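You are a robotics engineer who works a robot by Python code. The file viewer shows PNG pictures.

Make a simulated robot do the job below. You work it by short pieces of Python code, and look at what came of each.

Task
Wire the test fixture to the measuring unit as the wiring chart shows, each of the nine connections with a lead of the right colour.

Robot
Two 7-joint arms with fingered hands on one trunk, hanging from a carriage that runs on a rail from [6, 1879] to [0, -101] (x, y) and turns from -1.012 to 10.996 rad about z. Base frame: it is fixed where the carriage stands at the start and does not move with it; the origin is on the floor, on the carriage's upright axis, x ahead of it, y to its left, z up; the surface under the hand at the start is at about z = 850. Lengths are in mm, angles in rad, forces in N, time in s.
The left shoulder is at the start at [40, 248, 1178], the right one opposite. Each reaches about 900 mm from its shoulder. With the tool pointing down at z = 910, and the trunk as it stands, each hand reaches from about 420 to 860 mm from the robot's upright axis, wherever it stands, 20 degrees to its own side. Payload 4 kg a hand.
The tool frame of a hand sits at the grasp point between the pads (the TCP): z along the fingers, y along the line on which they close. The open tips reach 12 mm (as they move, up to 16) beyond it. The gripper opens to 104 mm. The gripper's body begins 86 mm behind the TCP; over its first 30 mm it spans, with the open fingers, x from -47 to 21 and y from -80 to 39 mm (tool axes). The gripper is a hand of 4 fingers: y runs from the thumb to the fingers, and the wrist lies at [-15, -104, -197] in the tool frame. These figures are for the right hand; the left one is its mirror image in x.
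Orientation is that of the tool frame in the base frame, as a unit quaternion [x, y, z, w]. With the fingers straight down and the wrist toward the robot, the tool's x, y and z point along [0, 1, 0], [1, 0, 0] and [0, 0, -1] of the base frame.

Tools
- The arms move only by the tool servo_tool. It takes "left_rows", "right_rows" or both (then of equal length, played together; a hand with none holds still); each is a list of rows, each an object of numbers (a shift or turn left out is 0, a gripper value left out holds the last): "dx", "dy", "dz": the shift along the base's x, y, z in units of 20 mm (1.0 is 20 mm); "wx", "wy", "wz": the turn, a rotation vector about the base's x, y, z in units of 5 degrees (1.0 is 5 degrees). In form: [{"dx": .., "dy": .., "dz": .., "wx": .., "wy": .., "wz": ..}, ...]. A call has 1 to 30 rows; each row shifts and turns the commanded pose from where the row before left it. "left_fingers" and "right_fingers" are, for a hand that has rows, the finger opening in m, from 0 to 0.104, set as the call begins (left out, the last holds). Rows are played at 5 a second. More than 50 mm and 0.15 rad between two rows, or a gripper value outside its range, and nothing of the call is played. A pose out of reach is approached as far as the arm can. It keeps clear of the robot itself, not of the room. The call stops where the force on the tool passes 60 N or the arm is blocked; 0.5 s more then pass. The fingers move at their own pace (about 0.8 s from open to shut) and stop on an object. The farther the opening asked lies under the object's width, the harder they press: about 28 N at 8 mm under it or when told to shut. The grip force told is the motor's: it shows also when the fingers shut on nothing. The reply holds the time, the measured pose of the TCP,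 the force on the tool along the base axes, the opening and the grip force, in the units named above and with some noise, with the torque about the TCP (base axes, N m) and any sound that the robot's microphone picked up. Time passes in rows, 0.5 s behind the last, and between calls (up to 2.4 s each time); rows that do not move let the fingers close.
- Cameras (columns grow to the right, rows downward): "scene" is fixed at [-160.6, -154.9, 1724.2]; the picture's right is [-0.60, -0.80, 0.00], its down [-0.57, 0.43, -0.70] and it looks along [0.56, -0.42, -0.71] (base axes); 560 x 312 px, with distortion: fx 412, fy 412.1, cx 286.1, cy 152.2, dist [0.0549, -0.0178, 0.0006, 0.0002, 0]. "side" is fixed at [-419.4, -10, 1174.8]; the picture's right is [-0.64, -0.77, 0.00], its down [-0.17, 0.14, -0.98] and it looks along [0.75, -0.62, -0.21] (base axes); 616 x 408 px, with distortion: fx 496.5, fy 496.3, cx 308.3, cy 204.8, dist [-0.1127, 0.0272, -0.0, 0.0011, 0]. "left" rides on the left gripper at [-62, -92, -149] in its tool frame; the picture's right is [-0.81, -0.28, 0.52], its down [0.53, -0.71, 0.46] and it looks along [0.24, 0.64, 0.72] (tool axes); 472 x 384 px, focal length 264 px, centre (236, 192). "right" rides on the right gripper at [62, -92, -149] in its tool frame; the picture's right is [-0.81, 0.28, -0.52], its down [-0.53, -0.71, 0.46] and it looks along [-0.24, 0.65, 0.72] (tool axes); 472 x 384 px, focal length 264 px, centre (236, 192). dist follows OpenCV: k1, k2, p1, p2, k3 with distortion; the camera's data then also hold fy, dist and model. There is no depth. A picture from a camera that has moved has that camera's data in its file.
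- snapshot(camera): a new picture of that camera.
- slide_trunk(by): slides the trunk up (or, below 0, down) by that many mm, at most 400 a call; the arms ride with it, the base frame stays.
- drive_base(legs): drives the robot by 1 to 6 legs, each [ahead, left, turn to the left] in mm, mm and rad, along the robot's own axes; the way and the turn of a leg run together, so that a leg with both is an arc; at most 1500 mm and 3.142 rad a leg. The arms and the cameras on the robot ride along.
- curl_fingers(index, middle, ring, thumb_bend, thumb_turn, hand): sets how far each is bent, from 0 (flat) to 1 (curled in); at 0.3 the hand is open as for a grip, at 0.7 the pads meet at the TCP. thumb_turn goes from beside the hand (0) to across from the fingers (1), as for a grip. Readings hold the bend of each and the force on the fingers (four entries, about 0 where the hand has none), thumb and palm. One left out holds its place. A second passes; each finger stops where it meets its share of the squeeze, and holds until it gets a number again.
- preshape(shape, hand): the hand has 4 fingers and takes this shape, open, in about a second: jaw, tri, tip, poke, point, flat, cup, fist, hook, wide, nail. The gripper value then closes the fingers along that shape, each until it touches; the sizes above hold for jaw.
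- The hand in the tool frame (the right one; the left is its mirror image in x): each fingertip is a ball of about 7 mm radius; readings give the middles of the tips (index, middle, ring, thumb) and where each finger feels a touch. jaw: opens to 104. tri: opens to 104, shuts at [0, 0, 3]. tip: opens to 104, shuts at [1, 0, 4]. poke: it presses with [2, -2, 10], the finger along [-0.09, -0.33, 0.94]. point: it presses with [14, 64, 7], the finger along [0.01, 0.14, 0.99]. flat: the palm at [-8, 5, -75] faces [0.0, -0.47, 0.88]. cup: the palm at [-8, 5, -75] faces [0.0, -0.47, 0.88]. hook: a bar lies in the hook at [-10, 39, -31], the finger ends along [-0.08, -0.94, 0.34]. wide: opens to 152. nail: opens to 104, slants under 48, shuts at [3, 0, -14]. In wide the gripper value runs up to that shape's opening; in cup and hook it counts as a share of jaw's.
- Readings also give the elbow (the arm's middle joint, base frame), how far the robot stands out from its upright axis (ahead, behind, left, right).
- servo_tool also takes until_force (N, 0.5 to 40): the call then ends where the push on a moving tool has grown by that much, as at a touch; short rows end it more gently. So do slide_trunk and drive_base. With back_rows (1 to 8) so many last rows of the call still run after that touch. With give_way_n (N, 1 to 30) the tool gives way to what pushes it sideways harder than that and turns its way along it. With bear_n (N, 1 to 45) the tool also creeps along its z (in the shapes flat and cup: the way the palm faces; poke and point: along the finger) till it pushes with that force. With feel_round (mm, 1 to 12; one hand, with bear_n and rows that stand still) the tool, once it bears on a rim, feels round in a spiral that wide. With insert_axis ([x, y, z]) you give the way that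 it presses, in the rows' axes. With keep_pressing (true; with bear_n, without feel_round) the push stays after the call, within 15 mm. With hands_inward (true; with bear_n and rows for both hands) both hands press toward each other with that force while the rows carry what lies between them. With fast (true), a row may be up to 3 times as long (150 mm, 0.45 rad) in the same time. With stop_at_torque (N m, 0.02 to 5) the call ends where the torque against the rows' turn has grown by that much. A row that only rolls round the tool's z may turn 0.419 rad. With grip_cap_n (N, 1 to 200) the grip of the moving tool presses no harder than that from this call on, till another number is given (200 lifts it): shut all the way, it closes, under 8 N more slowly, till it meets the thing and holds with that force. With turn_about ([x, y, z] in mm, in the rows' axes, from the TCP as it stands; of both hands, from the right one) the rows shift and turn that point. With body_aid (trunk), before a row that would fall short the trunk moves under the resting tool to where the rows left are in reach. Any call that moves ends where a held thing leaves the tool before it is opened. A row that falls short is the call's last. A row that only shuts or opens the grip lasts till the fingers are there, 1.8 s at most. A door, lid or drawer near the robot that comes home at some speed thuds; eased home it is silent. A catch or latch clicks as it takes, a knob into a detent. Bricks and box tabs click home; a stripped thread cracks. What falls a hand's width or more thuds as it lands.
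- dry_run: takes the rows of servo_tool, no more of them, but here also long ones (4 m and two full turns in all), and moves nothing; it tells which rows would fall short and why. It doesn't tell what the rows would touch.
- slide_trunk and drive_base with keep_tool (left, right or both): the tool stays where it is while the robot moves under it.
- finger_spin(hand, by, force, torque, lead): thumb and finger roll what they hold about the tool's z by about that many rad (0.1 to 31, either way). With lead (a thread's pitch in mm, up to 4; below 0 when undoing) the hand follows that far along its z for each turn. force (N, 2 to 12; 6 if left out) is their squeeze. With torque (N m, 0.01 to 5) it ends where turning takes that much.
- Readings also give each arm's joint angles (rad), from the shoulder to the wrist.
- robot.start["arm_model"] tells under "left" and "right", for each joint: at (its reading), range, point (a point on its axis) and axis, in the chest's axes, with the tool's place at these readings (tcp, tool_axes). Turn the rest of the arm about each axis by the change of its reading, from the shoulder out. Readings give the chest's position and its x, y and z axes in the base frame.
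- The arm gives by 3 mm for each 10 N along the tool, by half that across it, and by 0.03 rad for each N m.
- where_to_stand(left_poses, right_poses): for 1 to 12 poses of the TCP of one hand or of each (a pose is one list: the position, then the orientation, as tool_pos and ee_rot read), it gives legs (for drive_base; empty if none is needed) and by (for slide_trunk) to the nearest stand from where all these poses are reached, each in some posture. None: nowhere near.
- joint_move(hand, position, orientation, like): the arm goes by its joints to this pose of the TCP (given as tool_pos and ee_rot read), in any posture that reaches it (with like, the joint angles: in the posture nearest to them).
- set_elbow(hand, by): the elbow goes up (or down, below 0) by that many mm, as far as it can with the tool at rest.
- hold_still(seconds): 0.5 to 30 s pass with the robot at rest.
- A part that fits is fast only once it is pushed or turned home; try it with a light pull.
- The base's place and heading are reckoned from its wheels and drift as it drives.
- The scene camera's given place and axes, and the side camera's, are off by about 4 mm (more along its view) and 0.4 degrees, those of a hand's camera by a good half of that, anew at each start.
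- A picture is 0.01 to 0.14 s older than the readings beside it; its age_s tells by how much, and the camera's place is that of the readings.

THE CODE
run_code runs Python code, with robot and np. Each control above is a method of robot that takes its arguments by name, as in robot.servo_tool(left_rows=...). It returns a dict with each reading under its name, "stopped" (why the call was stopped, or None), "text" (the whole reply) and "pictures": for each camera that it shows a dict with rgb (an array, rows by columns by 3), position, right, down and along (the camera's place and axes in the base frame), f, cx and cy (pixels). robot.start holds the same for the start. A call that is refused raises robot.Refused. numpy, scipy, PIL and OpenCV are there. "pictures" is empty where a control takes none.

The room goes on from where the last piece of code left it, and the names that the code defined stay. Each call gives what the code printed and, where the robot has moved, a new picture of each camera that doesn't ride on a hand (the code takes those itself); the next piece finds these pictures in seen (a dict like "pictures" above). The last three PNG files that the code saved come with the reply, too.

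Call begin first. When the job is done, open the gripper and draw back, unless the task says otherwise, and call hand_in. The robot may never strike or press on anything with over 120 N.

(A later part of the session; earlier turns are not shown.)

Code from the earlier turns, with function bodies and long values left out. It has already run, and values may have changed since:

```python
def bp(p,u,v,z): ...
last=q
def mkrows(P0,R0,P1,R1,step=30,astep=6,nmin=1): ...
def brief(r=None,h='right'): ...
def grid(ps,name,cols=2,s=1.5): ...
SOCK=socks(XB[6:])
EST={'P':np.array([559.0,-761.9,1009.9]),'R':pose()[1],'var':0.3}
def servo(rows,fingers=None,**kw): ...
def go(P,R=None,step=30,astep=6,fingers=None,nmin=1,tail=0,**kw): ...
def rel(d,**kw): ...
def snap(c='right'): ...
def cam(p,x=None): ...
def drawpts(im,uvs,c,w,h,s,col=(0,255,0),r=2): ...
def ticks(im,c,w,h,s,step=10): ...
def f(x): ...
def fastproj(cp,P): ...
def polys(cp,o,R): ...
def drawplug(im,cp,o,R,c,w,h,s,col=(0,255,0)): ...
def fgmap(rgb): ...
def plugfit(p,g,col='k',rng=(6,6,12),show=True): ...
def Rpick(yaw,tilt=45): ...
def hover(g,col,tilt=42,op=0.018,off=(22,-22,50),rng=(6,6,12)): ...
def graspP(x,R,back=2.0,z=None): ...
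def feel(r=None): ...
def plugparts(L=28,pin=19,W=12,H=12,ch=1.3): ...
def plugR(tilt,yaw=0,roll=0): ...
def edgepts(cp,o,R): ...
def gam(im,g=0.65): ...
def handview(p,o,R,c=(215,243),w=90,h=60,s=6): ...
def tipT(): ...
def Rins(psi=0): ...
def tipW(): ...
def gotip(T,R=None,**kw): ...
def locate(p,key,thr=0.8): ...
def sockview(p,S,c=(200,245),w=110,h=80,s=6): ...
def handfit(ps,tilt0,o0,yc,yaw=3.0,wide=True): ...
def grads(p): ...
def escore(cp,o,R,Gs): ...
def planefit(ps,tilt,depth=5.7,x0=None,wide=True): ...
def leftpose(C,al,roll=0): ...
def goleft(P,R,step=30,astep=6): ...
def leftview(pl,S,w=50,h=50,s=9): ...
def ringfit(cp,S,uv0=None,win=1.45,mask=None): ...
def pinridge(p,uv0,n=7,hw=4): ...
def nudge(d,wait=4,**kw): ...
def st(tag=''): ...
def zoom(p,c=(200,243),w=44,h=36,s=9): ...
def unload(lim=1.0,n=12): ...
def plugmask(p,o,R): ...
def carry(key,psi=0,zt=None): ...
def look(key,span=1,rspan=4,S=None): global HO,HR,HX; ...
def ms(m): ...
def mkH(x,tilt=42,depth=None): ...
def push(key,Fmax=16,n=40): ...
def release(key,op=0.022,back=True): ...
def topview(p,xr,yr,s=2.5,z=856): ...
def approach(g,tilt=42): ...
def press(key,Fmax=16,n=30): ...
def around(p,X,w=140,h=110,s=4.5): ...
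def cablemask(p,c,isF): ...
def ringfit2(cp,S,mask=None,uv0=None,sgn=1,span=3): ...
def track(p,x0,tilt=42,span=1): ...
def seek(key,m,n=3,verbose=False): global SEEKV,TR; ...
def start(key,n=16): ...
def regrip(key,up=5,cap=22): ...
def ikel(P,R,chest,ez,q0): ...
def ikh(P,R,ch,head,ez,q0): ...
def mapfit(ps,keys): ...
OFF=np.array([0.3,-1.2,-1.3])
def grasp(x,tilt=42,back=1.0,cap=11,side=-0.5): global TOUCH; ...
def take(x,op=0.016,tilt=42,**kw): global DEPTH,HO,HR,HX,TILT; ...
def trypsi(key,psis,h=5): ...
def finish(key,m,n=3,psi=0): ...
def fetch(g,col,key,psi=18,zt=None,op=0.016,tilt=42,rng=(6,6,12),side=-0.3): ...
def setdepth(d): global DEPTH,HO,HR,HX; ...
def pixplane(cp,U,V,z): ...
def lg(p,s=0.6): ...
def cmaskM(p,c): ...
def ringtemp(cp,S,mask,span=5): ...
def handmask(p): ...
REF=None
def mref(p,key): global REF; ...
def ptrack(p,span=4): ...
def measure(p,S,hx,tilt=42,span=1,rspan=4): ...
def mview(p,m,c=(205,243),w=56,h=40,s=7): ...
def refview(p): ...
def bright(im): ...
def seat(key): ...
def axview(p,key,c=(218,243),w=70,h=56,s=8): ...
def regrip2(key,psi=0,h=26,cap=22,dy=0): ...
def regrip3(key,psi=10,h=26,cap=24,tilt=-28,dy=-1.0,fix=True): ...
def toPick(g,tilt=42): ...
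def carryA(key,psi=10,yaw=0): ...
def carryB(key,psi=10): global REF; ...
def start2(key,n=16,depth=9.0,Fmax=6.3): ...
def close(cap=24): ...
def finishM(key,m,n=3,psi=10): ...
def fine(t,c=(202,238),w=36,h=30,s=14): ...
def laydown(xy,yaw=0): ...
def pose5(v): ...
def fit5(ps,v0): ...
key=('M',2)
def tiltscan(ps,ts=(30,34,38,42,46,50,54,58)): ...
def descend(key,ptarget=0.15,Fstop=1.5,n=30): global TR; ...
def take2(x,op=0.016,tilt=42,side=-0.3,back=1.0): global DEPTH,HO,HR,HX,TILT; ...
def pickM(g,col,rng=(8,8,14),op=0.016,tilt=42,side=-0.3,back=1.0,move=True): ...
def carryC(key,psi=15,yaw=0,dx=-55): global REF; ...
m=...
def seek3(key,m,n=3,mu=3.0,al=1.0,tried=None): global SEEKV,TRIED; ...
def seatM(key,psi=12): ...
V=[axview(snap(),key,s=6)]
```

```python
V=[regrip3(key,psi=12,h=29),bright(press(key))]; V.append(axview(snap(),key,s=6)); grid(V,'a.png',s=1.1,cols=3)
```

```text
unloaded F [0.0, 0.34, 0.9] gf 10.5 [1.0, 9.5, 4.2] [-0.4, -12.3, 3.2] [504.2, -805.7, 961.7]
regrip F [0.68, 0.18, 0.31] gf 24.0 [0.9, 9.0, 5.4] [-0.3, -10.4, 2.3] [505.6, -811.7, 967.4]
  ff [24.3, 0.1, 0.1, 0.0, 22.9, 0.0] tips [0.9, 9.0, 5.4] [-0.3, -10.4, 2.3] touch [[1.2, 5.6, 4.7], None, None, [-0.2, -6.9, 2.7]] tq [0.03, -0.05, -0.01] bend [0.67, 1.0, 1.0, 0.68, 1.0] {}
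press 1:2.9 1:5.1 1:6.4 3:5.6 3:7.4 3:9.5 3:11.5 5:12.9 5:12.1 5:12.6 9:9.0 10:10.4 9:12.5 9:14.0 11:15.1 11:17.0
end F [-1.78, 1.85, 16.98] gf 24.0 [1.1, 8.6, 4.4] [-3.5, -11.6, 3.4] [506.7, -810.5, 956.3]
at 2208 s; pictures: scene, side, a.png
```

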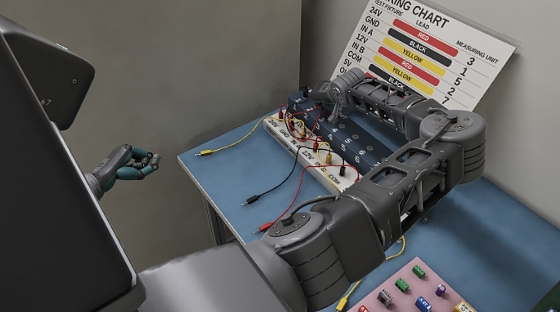

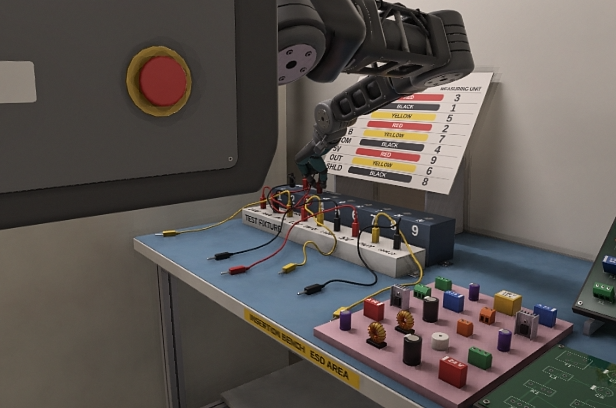

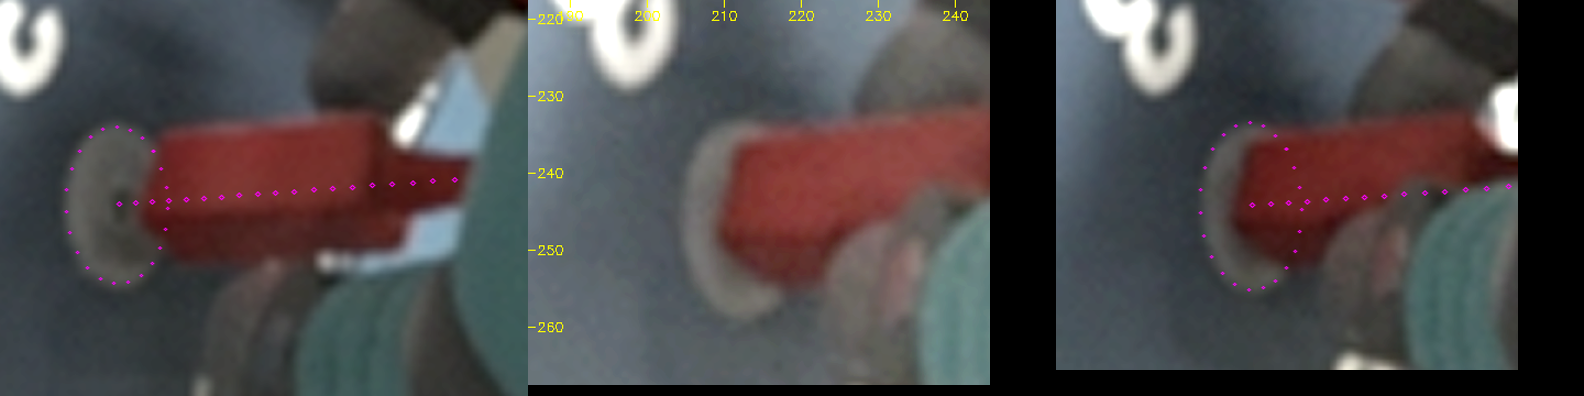

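```python
V=[regrip3(key,psi=12,h=24,tilt=-12,cap=28,dy=-0.5)]
p1=snap(); V.append(bright(zoom(p1,c=(215,243),w=60,h=50,s=7)))
V.append(bright(press(key,Fmax=27,n=24))); grid(V,'a.png',s=1.1,cols=3)
```

```text
unloaded F [3.2, -1.76, 1.25] gf 24.4 [0.6, 9.3, 4.8] [-2.2, -11.0, 3.3] [504.0, -809.6, 958.4]
regrip F [-0.24, 1.31, 0.09] gf 27.8 [1.0, 9.9, 4.9] [0.7, -10.0, 2.5] [504.1, -810.2, 957.5]
  ff [28.5, 0.0, 0.1, 0.0, 28.2, 0.0] tips [1.0, 9.9, 4.9] [0.7, -10.0, 2.5] touch [[0.1, 6.1, 4.8], None, None, [0.4, -5.8, 3.3]] tq [0.02, -0.07, 0.0] bend [0.66, 1.0, 1.0, 0.69, 1.0] {}
pinch skewed None
press 0:1.9 0:4.4 0:5.2 0:8.7 0:8.9 1:10.7 1:11.7 1:13.2 2:14.5 2:16.3 2:18.9 2:18.7 1:19.4 2:20.8 4:21.4 4:22.0 6:21.6 6:23.2 7:23.3 8:23.3 8:25.8 8:26.6
end F [-0.91, 0.88, 26.61] gf 27.4 [1.0, 9.9, 4.9] [-5.2, -9.4, 2.1] [501.1, -806.5, 948.4]
at 2240 s; pictures: scene, side, a.png
```

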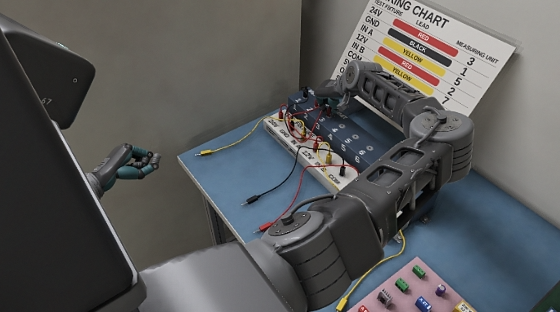

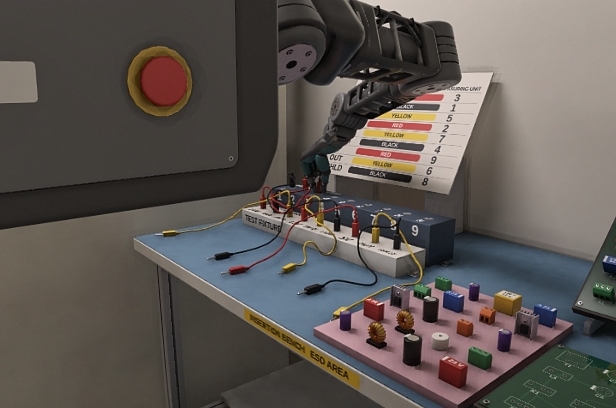

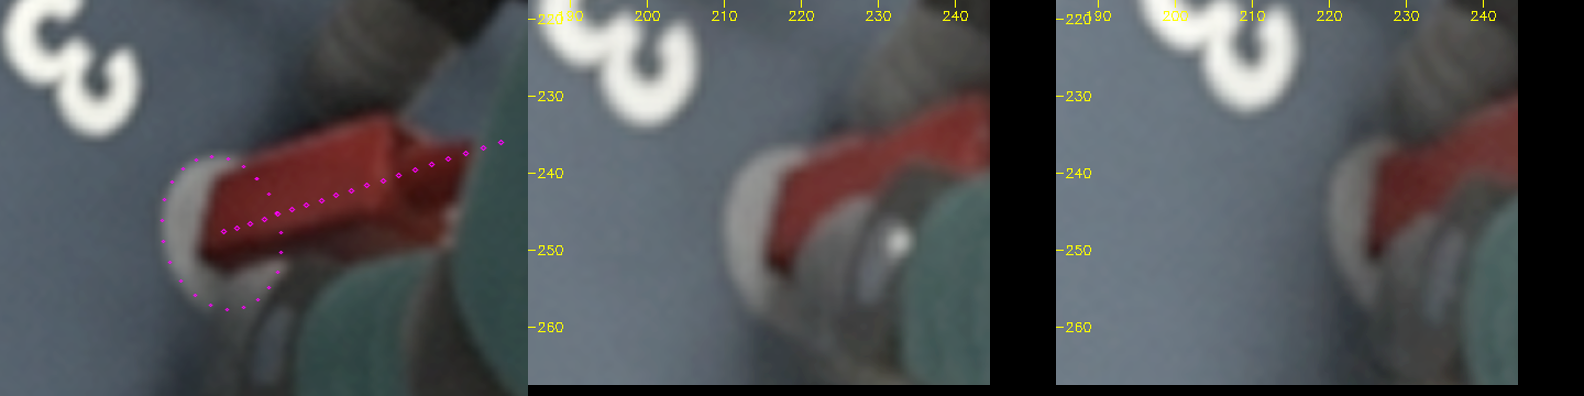

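```python
unload(1.5,n=16); servo([{}]*5,fingers=0.022); servo([{}]*2,grip_cap_n=11); p=snap()
for d in [(0,6,14),(-3,14,18),(-4,20,22),(-3,15,35)]:
    r=rel(d,step=4,until_force=3)
    if r['stopped']: break
st('back'); grid([bright(zoom(p,c=(215,243),w=60,h=50,s=7)),snap(),snap('left')],'a.png',s=1.2,cols=3); brief()
```

```text
unloaded F [7.2, -3.75, 0.01] gf 28.1 [1.0, 9.9, 4.9] [-6.2, -8.8, 2.3] [501.5, -805.3, 948.3]
back F None gf 0.1 [-0.1, 18.4, 4.0] [-0.2, -18.6, 3.0] [487.1, -747.3, 1036.5]
right P [ 487.1 -747.3 1036.5] z-axis [ 0.03 -0.2  -0.98] F [-0.2, -0.3, -0.4] op 23.1 gf 0.1 elb [39.8, -661.2, 1264.1] q [ 0.92  1.69 -1.03  1.52  1.73 -0.81 -0.46] stop None
at 2258 s; pictures: scene, side, a.png
```

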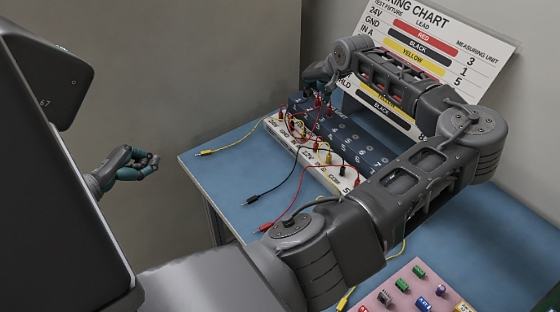

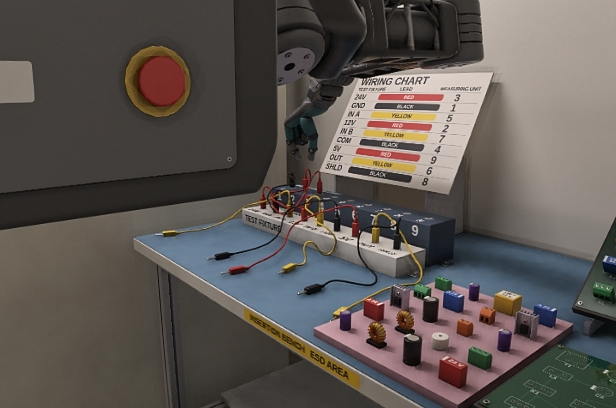

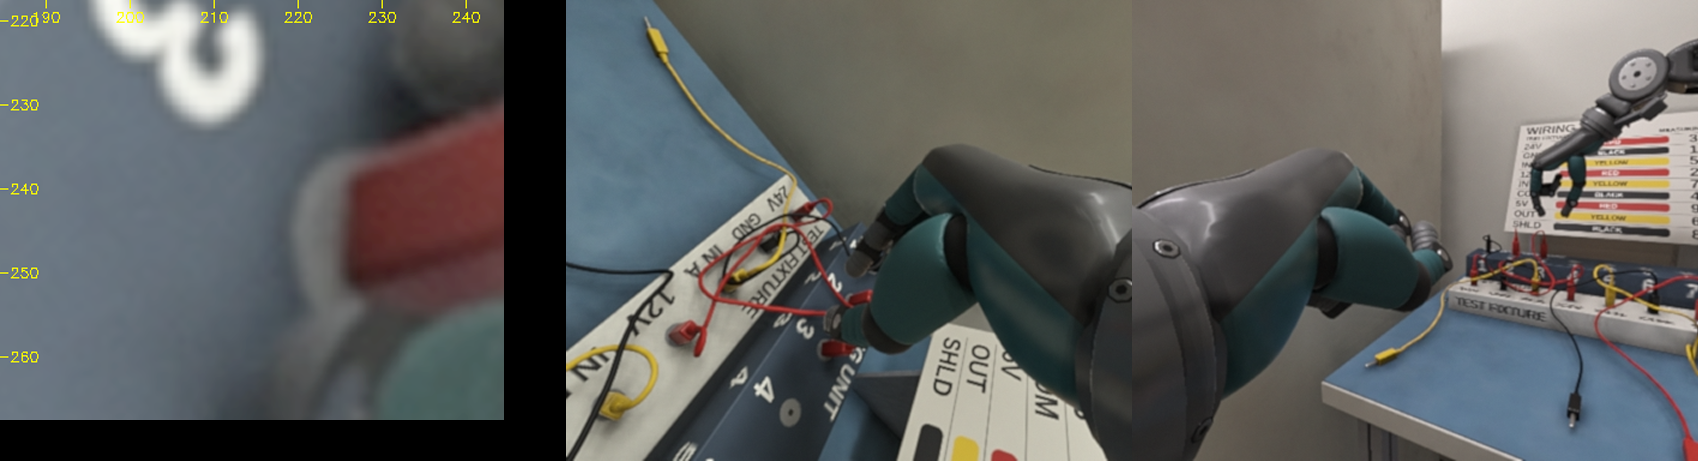

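```python
key=('M',3); g=(433,-487,-5)
V,held,x=pickM(g,'k',rng=(8,8,14))
if held:
    m=carryC(key,yaw=x[2]); V+=[mview(m['p'],m,c=(200,243),w=80,h=60,s=6)]
    grid([m['p'],snap('left')],'b.png',s=1.4,cols=2)
grid(V,'a.png',s=0.8,cols=4)
```

```text
right P [ 452.1 -511.4  906.7] z-axis [ 0.06  0.67 -0.74] F [-0.15, 0.12, -0.43] op 14.7 gf 0.1 elb [43.9, -662.1, 1242.2] q [ 1.05  1.64 -1.65  1.78  2.8  -0.39 -0.62] stop None
plug [ 432.55 -488.13   -3.16] 535
touch [ 430.3 -491.5  863.3] [0.3, -0.3, -0.6] None
grip 8.3 10.8 [-0.02, -0.08, -0.21]
  ff [9.9, 0.1, 0.0, 0.0, 10.1, 0.0] tips [2.0, 10.7, 4.2] [1.1, -12.2, 2.8] touch [[1.0, 6.2, 4.0], None, None, [0.6, -7.3, 2.7]] tq [-0.02, 0.04, -0.02] bend [0.67, 1.0, 1.0, 0.66, 1.0] {}
  planefit [-0.42  4.78  2.49] score 0.626 tip [23.91 -1.9  31.35]
DEPTH 7.2999999999999545
right P [ 445.6 -802.7  984.8] z-axis [ 0.22 -0.71 -0.67] F [0.18, 0.12, -0.02] op 8.4 gf 11.1 elb [-23.8, -656.8, 1244.4] q [ 1.52  1.86 -1.87  1.81  0.46 -0.46  0.2 ] stop None
  ff [10.0, 0.1, 0.0, 0.1, 10.1, 0.1] tips [2.0, 10.7, 4.2] [1.1, -12.2, 2.8] touch [[0.7, 5.0, 3.3], None, None, [1.2, -7.0, 2.8]] tq [0.02, 0.02, 0.01] bend [0.67, 1.0, 1.0, 0.66, 1.0] {}
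ref 886 ncc 0.97 [ 0.2 -2.3  0. ] 3182
perp 2.21 along -1.6 h 14.5 cal 29.6 q 0.60 e 0.99 F [0.2, 0.1, -0.0] hx [-0.9, 5.0, 0.7]
at 2283 s; pictures: scene, side, b.png, a.png
```

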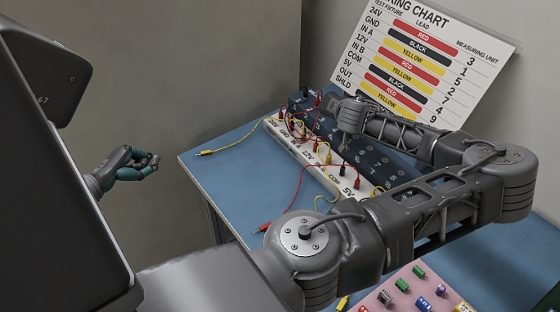

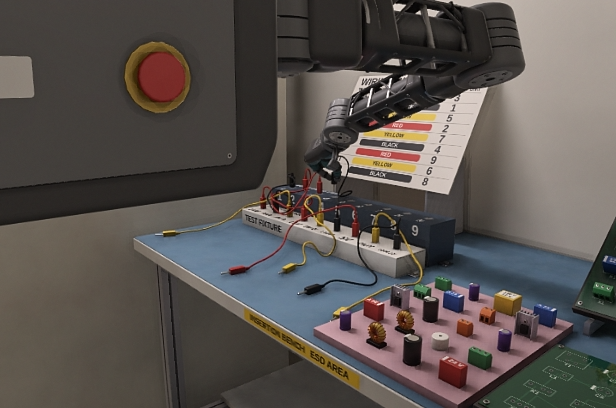

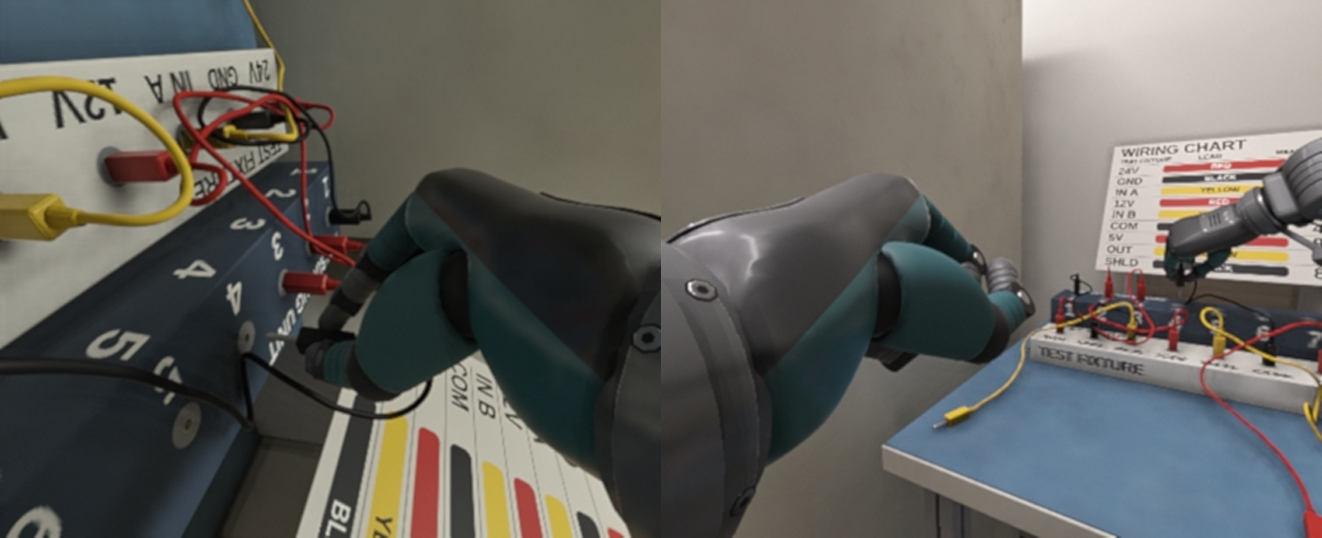

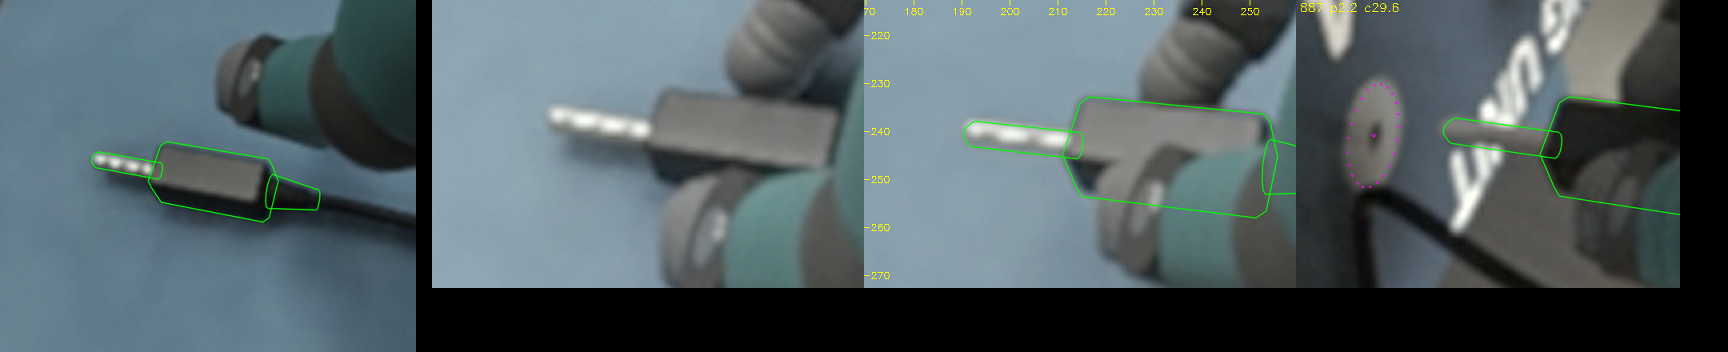

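```python
setdepth(6.4); m=look(key); print(ms(m))
def seatM(key,psi=12):
    V=[]; z0=last['right_tool_pos'][2]; sunk=start2(key); V.append(axview(snap(),key,s=6))
    if sunk<6 and last['right_mean force'][2]>5:
        unload(2.5); nudge((-1.5,-0.8,0),wait=4); start2(key,depth=8); sunk=z0-last['right_tool_pos'][2]; V.append(axview(snap(),key,s=6))
    ok=sunk>6
    if ok: V+=[regrip3(key,psi=psi,h=29),bright(press(key))]
    return ok,V
ok=seek3(key,m,n=3,mu=2.3,al=0.7); V=list(SEEKV)
if ok: ok,W=seatM(key); V+=W
grid(V,'a.png',s=0.9,cols=4); print(ok)
```

```text
perp 2.20 along -2.7 h 15.0 cal 29.4 q 0.62 e 0.99 F [0.2, 0.1, -0.0] hx [-1.5, 4.6, 0.6]
-0.3/12.3/0.4/-0.4 0.6/8.6/-1.7/0.2 -0.6/9.7/0.8/-0.0 -0.9/9.5/1.0/0.3 0.0/9.4/0.9/0.1 -0.2/7.6/-0.2/0.1 -0.0/5.4/-1.1/-0.1 0.8/5.1/-0.1/0.0 -0.2/5.0/0.1/0.3 0.1/5.4/1.6/-0.2 -0.6/1.8/0.3/-0.3 0.1/1.7/-0.0/0.1 0.1/1.7/1.3/0.2 -0.1/2.5/2.5/2.1
  blocked (-0.1, 2.5) Fa -0.2 Fn -0.0 [-1.4  3.7  1.7]
  next 1.1
1.3/10.3/0.0/-0.3 0.6/8.3/0.2/-0.2 2.2/9.6/1.3/0.1 -0.4/7.9/1.1/0.1 -0.7/5.5/0.1/0.0 0.0/5.3/0.0/-0.2 -0.3/7.5/1.2/0.3 0.2/6.1/0.4/-0.1 0.1/4.3/0.6/-0.0 -1.2/3.7/1.0/-0.1 -0.3/4.0/0.8/-0.2 -0.2/0.4/-1.8/0.1 -0.2/0.6/-0.5/-0.0 -0.2/-0.5/-1.1/0.3 -0.2/-0.3/0.3/0.4 -0.2/-0.3/1.6/0.5 0.1/-4.1/0.8/-0.2 0.1/-6.3/-0.1/0.6
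IN [(-0.1, 2.5)]
start 0:0.8(0.2,0.3) 1:0.9(-0.1,0.4) 2:2.0(-0.2,0.1) 3:2.7(0.2,0.3) 3:3.5(0.2,0.2) 3:3.9(0.1,0.3) 6:3.0(0.3,0.6) 6:3.2(0.1,-0.0) 7:4.0(0.2,0.1) 8:3.4(0.5,-0.2) 8:4.5(0.4,-0.4) 9:6.5(-0.4,0.0)
 F [-0.41, 0.01, 6.46] gf 10.8 [0.8, 10.9, 4.2] [-1.4, -10.8, 2.8] [446.4, -803.8, 958.0]
unloaded F [-0.16, -1.16, 1.89] gf 11.0 [0.9, 10.6, 3.6] [-0.5, -11.2, 3.4] [447.8, -803.5, 958.7]
regrip F [0.54, 0.5, 0.14] gf 23.9 [1.4, 8.4, 4.0] [0.6, -10.6, 3.1] [449.7, -812.2, 966.4]
  ff [23.8, 0.0, 0.0, 0.0, 23.0, 0.0] tips [1.4, 8.4, 4.0] [0.6, -10.6, 3.1] touch [[1.0, 5.2, 4.7], None, None, [-0.1, -6.9, 1.4]] tq [0.02, -0.06, 0.02] bend [0.68, 1.0, 1.0, 0.67, 1.0] {}
press 0:2.0 1:4.8 1:5.4 1:6.7 1:6.9 3:8.3 3:10.6 3:10.3 4:12.0 8:8.0 8:9.6 8:11.7 8:12.7 8:15.0 8:17.3
end F [-3.03, 1.47, 17.29] gf 24.2 [1.4, 8.4, 4.0] [-1.2, -11.3, 2.3] [450.2, -810.5, 958.2]
True
at 2354 s; pictures: scene, side, a.png
```

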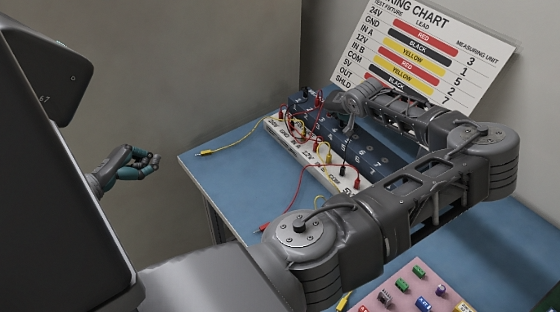

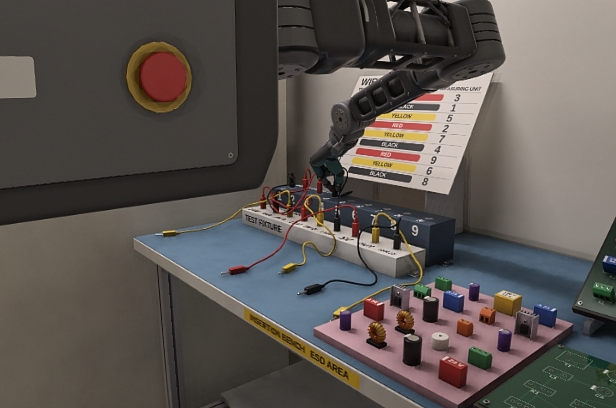

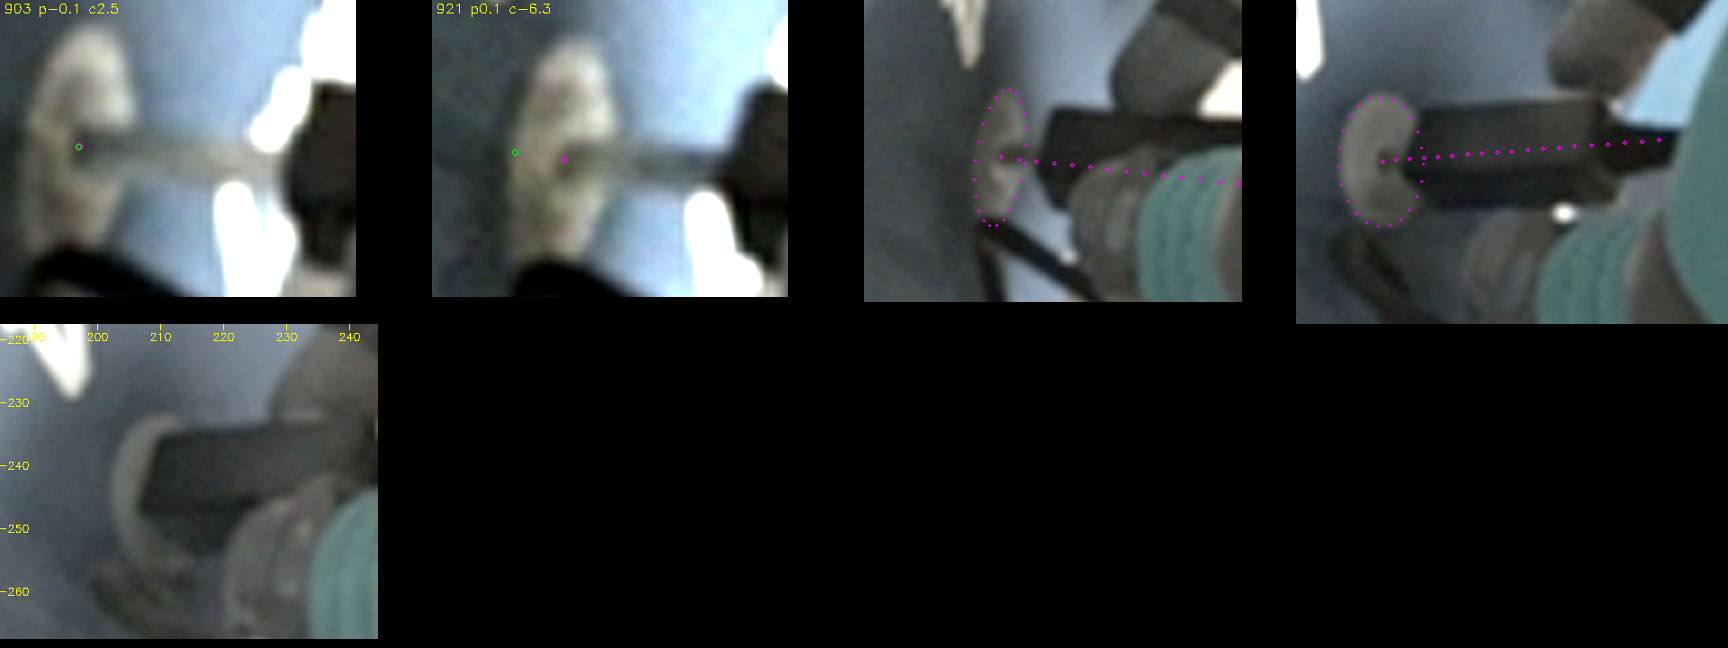

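```python
V=release(key)
p=snap(); grid([bright(V[0]),p,snap('left')],'a.png',s=1.2,cols=3); brief()
```

```text
unloaded F [2.67, -2.14, 1.03] gf 24.5 [1.4, 8.4, 4.0] [-1.2, -11.3, 2.3] [448.3, -810.4, 959.4]
back F None gf 0.1 [-0.6, 18.2, 4.5] [-1.1, -18.2, 2.7] [436.5, -757.9, 1035.5]
right P [ 436.5 -757.9 1035.5] z-axis [ 0.09 -0.46 -0.88] F [0.0, -0.4, -0.6] op 24.7 gf 0.1 elb [-26.6, -655.2, 1259.8] q [ 1.43  1.88 -1.55  1.84  1.25 -0.72 -0.24] stop None
at 2365 s; pictures: scene, side, a.png
```

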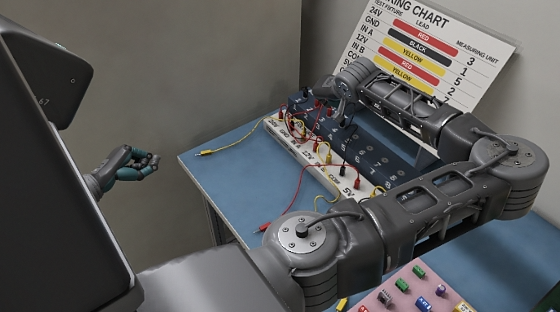

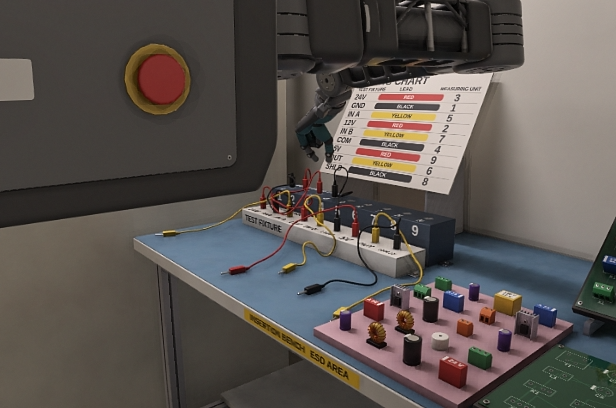

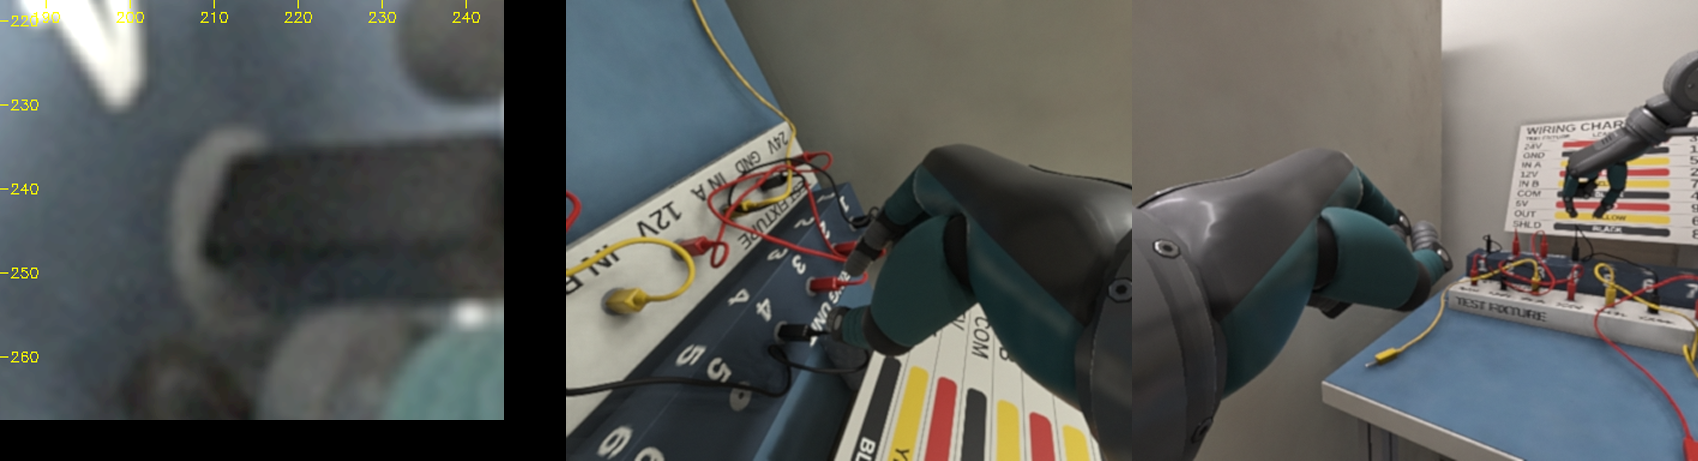

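```python
S=SOCK[('M',4)]+OFF; PS=[p]
go((370,-770,1040),Rpick(-10,-15),tail=3); PS.append(snap())
go((375,-790,1025),Rpick(15,-48),tail=3); PS.append(snap())
grid([bright(around(q,S,150,130,4)) for q in PS],'a.png',s=1,cols=3)
```

```text
at 2369 s; pictures: scene, side, a.png
```

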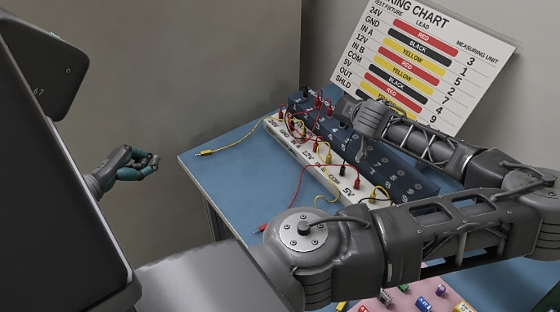

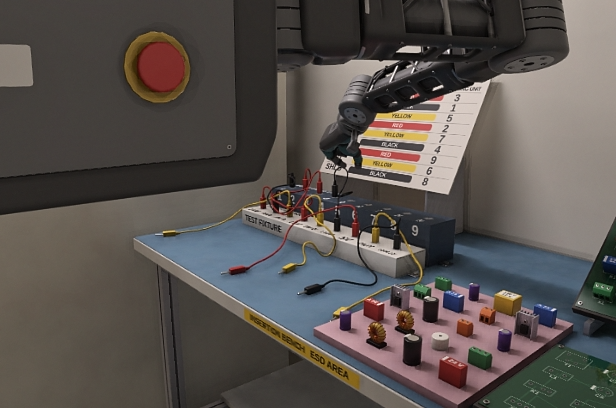

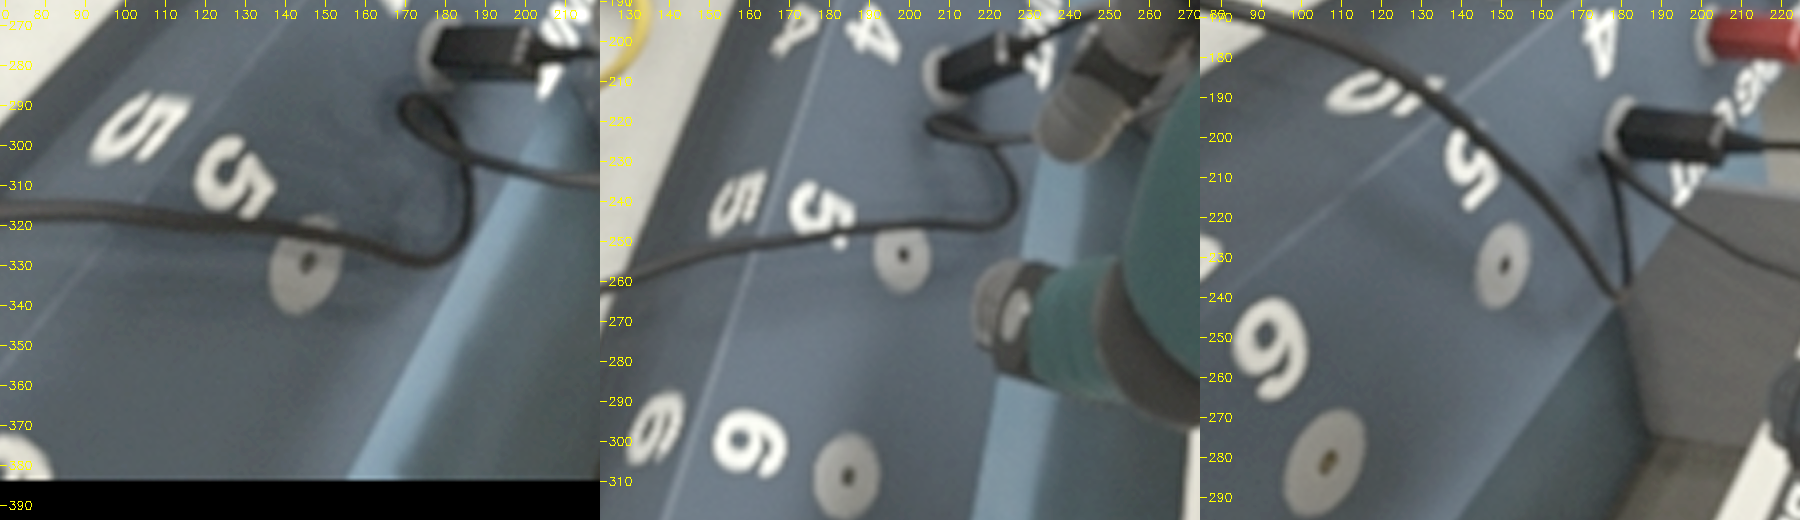

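```python
C=[[(80,317),(100,317.5),(130,320),(150,324),(170,329),(178,328.5)],[(130,259),(140,256),(160,251),(180,248),(200,246),(217,246.5)],[(100,172),(115,178),(130,187),(150,204),(165,221),(177,238)]]
from scipy.interpolate import interp1d
def dens(c): c=np.array(c,float); t=np.linspace(0,len(c)-1,200); return interp1d(np.arange(len(c)),c,axis=0,kind='quadratic')(t)
D=[dens(c) for c in C]; cps=[cam(q) for q in PS]
for uv in D[1][::22]:
    best=min(((sum(np.linalg.norm(D[k]-fastproj(cps[k],bp(cps[1],*uv,z)[None])[0],axis=1).min() for k in(0,2)),z) for z in np.arange(925,985,0.5)))
    print(uv.round(),bp(cps[1],*uv,best[1]).round(1),round(best[0],1))
print(S)
```

```text
[130. 259.] [ 355.  -734.4  953. ] 23.6
[134. 258.] [ 356.9 -736.8  954. ] 17.4
[142. 256.] [ 360.4 -741.7  955.5] 6.3
[153. 253.] [ 366.3 -750.2  955.5] 2.7
[164. 250.] [ 372.3 -759.8  955.5] 3.1
[175. 249.] [ 378.1 -770.1  955. ] 2.5
[186. 247.] [ 384.2 -781.5  954.5] 2.6
[198. 246.] [ 391.2 -794.8  952.5] 3.4
[208. 246.] [ 397.  -807.6  951.5] 3.7
[217. 246.] [ 401.4 -819.8  951. ] 2.5
[ 391.25 -810.53  933.37]
at 2369 s; pictures: none, as the robot has not moved
```

```python
R=Rpick(5,-30)
servo([{}]*4,fingers=0.003)
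go((368,-800,1000),R); go((370,-806,955),R,step=8)
r=servo(mkrows(EST['P'],EST['R'],np.array([370,-806,945.5]),R,1.0),until_force=2); st('low'); feel()
if r['stopped']: nudge((0,0,2))
z=EST['P'][2]
r=servo(mkrows(EST['P'],EST['R'],np.array([407,-803,z]),R,2.0),until_force=3); st('pushed'); print(r['stopped']); pa=snap()
rel((-8,0,0),step=4); rel((-8,8,30),step=6,until_force=3); go((375,-775,1035),Rpick(-10,-15),tail=3); p1=snap()
go((375,-790,1025),Rpick(15,-48),tail=3,fingers=0.016); p2=snap()
grid([bright(around(q,S,150,130,4)) for q in (pa,p1,p2)],'a.png',s=1,cols=3)
```

```text
low F None gf 0.0 [0.9, 8.9, 3.8] [-0.5, -8.8, 3.2] [369.8, -804.3, 947.6]
  ff [0.5, 0.0, 0.1, 0.1, 0.1, 0.0] tips [0.9, 8.9, 3.8] [-0.5, -8.8, 3.2] touch [[3.0, 11.3, 12.6], None, None, None] tq [0.02, -0.01, 0.0] bend [0.67, 0.93, 0.95, 0.69, 1.0] {}
pushed F None gf 0.0 [1.1, 9.0, 3.3] [-0.5, -8.8, 3.2] [405.7, -802.6, 948.4]
None
at 2388 s; pictures: scene, side, a.png
```

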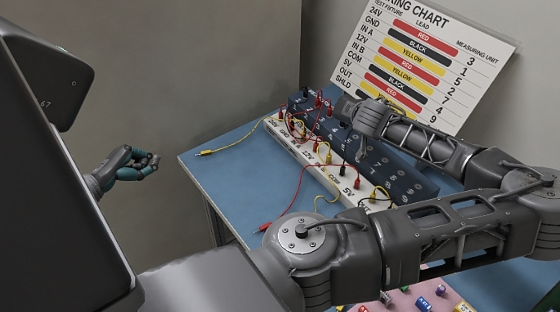

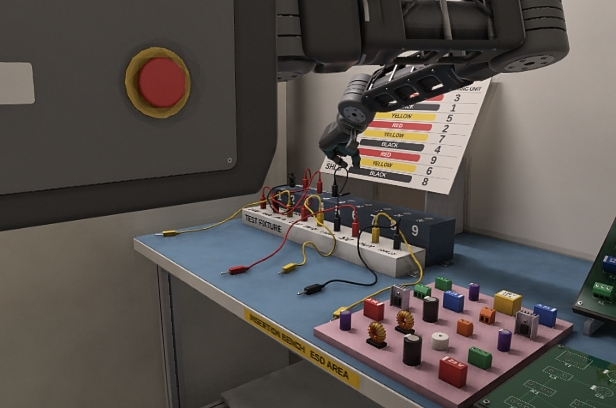

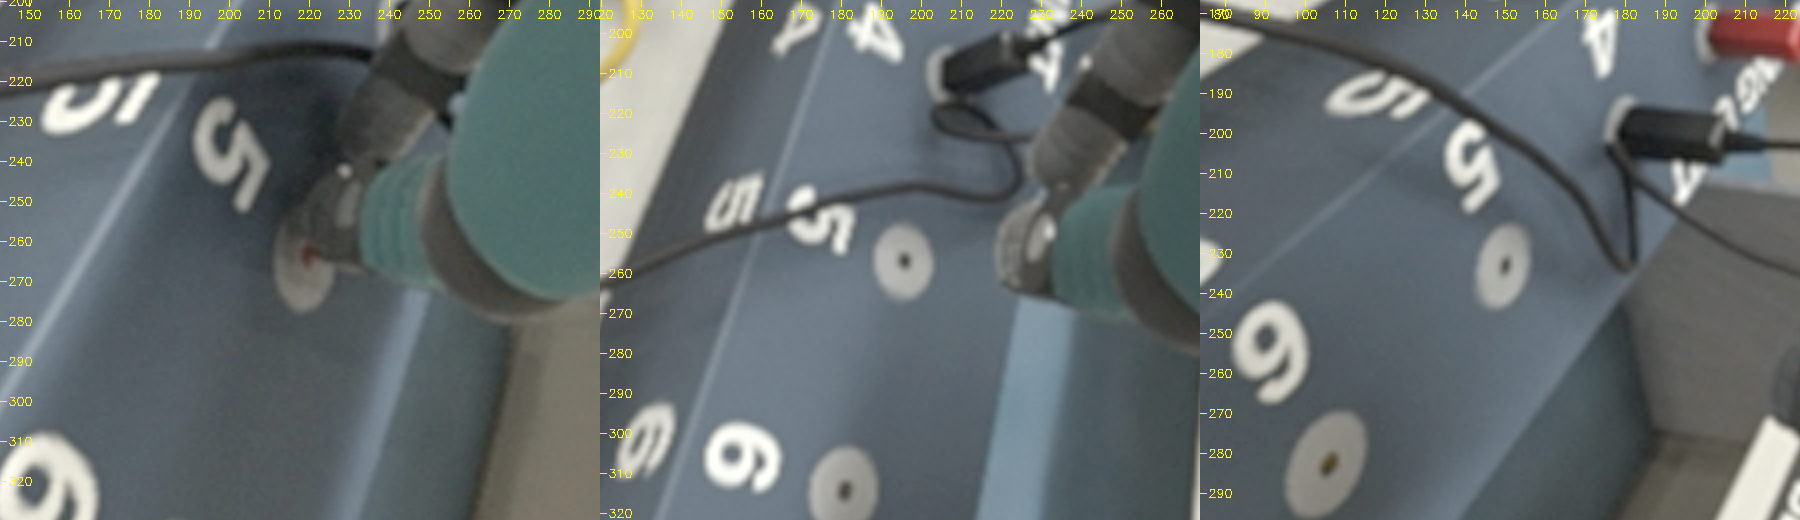

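```python
key=('M',4); g=(655,-478,-25)
go((420,-700,1045),Rpick(5,-25))
V,held,x=pickM(g,'y',rng=(10,10,14))
print(held)
if held:
    m=carryC(key,yaw=x[2],dx=-25); V+=[mview(m['p'],m,c=(200,243),w=80,h=60,s=6)]
    grid([m['p'],snap('left')],'b.png',s=1.4,cols=2)
grid(V,'a.png',s=0.8,cols=4)
```

```text
right P [ 664.5 -509.2  906.1] z-axis [ 0.29  0.61 -0.74] F [0.21, -0.23, -0.04] op 14.3 gf 0.0 elb [183.7, -620.2, 1169.0] q [ 1.03  1.14 -1.4   1.31  1.78 -0.29  0.58] stop None
plug [ 660.07 -472.71  -20.96] 970
touch [ 660.4 -476.3  861.8] [0.7, -0.4, -0.1] None
grip 7.0 5.1 [0.07, -0.09, 0.29]
 regrab 0 7.0 4.8 [-0.06, -0.17, 0.33]
 regrab 1 5.5 5.0 [-0.02, -0.08, 0.23]
 regrab 2 6.9 4.7 [-0.14, 0.03, 0.31]
  ff [4.7, 0.1, 0.0, 0.0, 4.6, 0.1] tips [1.5, 8.2, 5.1] [0.4, -14.3, 2.4] touch [[0.8, 3.1, 3.5], None, None, [-0.4, -8.0, 3.9]] tq [0.0, 0.02, -0.02] bend [0.67, 0.99, 1.0, 0.64, 1.0] {}
  planefit [-4.16  1.46  3.1 ] score 0.724 tip [22.44 -6.   28.01]
DEPTH 5.8
True
right P [ 394.8 -802.6  983.8] z-axis [ 0.23 -0.71 -0.67] F [0.36, -0.15, -0.03] op 5.4 gf 4.9 elb [-65.7, -645.7, 1267.4] q [ 1.32  2.   -1.76  1.93  0.29 -0.38  0.4 ] stop None
  ff [5.6, 0.0, 0.1, 0.0, 5.4, 0.0] tips [2.4, 6.8, 5.7] [0.2, -16.0, 3.6] touch [[1.3, 2.6, 3.7], None, None, [0.5, -10.3, 2.9]] tq [-0.01, 0.0, 0.0] bend [0.68, 0.99, 1.0, 0.64, 1.0] {}
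ref 937 ncc 0.92 [-0.7 -1.6  0. ] 3522
perp -1.50 along -2.7 h 15.5 cal 31.4 q 0.46 e 1.00 F [0.4, -0.2, -0.0] hx [-4.9, 1.5, 8.8]
at 2426 s; pictures: scene, side, b.png, a.png
```

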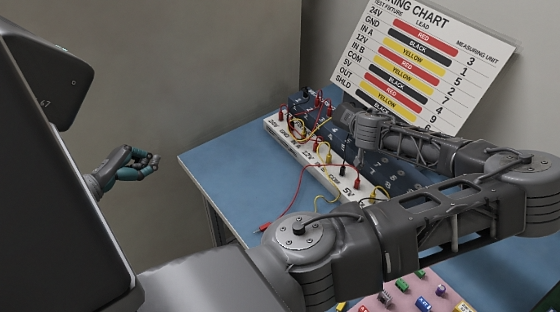

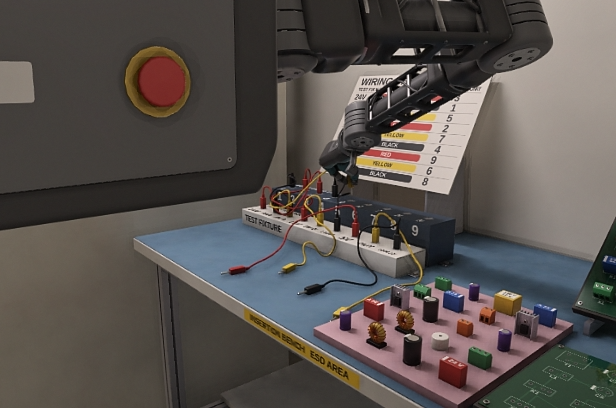

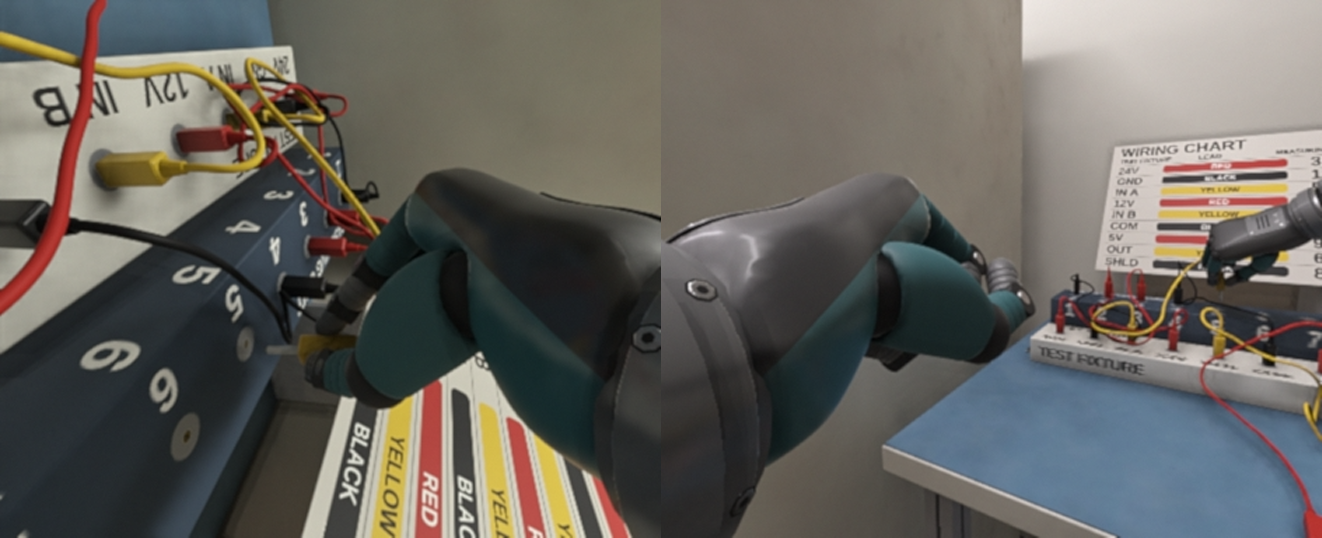

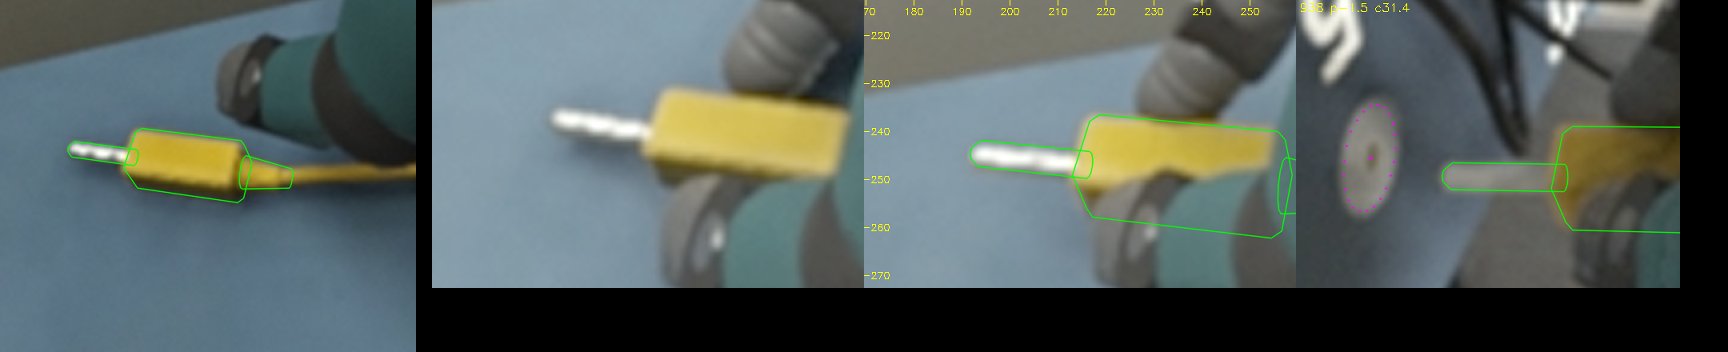

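```python
gotip(REF['Sr']+[0,0,11],Rins(15),step=3,astep=2,tail=4); feel(); m=look(key,span=2); print(ms(m)); 
ps=[m['p'],snap(),snap()]
for o_ in tiltscan(ps): print(o_)
grid([mview(m['p'],m,c=(205,246),w=70,h=50,s=9),bright(around(snap('left'),SOCK[key]+[0,0,30],50,40,11))],'a.png',s=1,cols=2)
```

```text
ff [5.5, 0.0, 0.1, 0.0, 5.4, 0.0] tips [2.4, 6.8, 5.7] [0.2, -16.0, 3.6] touch [[1.3, 2.6, 3.8], None, None, [1.3, -10.4, 3.4]] tq [0.04, 0.02, 0.03] bend [0.68, 0.99, 1.0, 0.64, 1.0] {}
perp -1.25 along -1.0 h 12.3 cal 30.1 q 0.37 e 0.97 F [-0.2, 0.0, 0.2] hx [-5.0, 1.5, 9.6]
(30, np.float64(0.312), [0.3, -1.5, 16.7])
(34, np.float64(0.319), [1.4, 0.1, 16.9])
(38, np.float64(0.358), [0.1, -0.3, 12.1])
(42, np.float64(0.37), [0.0, -0.0, 9.6])
(46, np.float64(0.364), [-0.0, 0.2, 7.1])
(50, np.float64(0.357), [-0.1, 0.4, 4.4])
(54, np.float64(0.337), [1.1, 0.9, 4.2])
(58, np.float64(0.339), [1.0, 1.3, 1.4])
at 2427 s; pictures: scene, side, a.png
```

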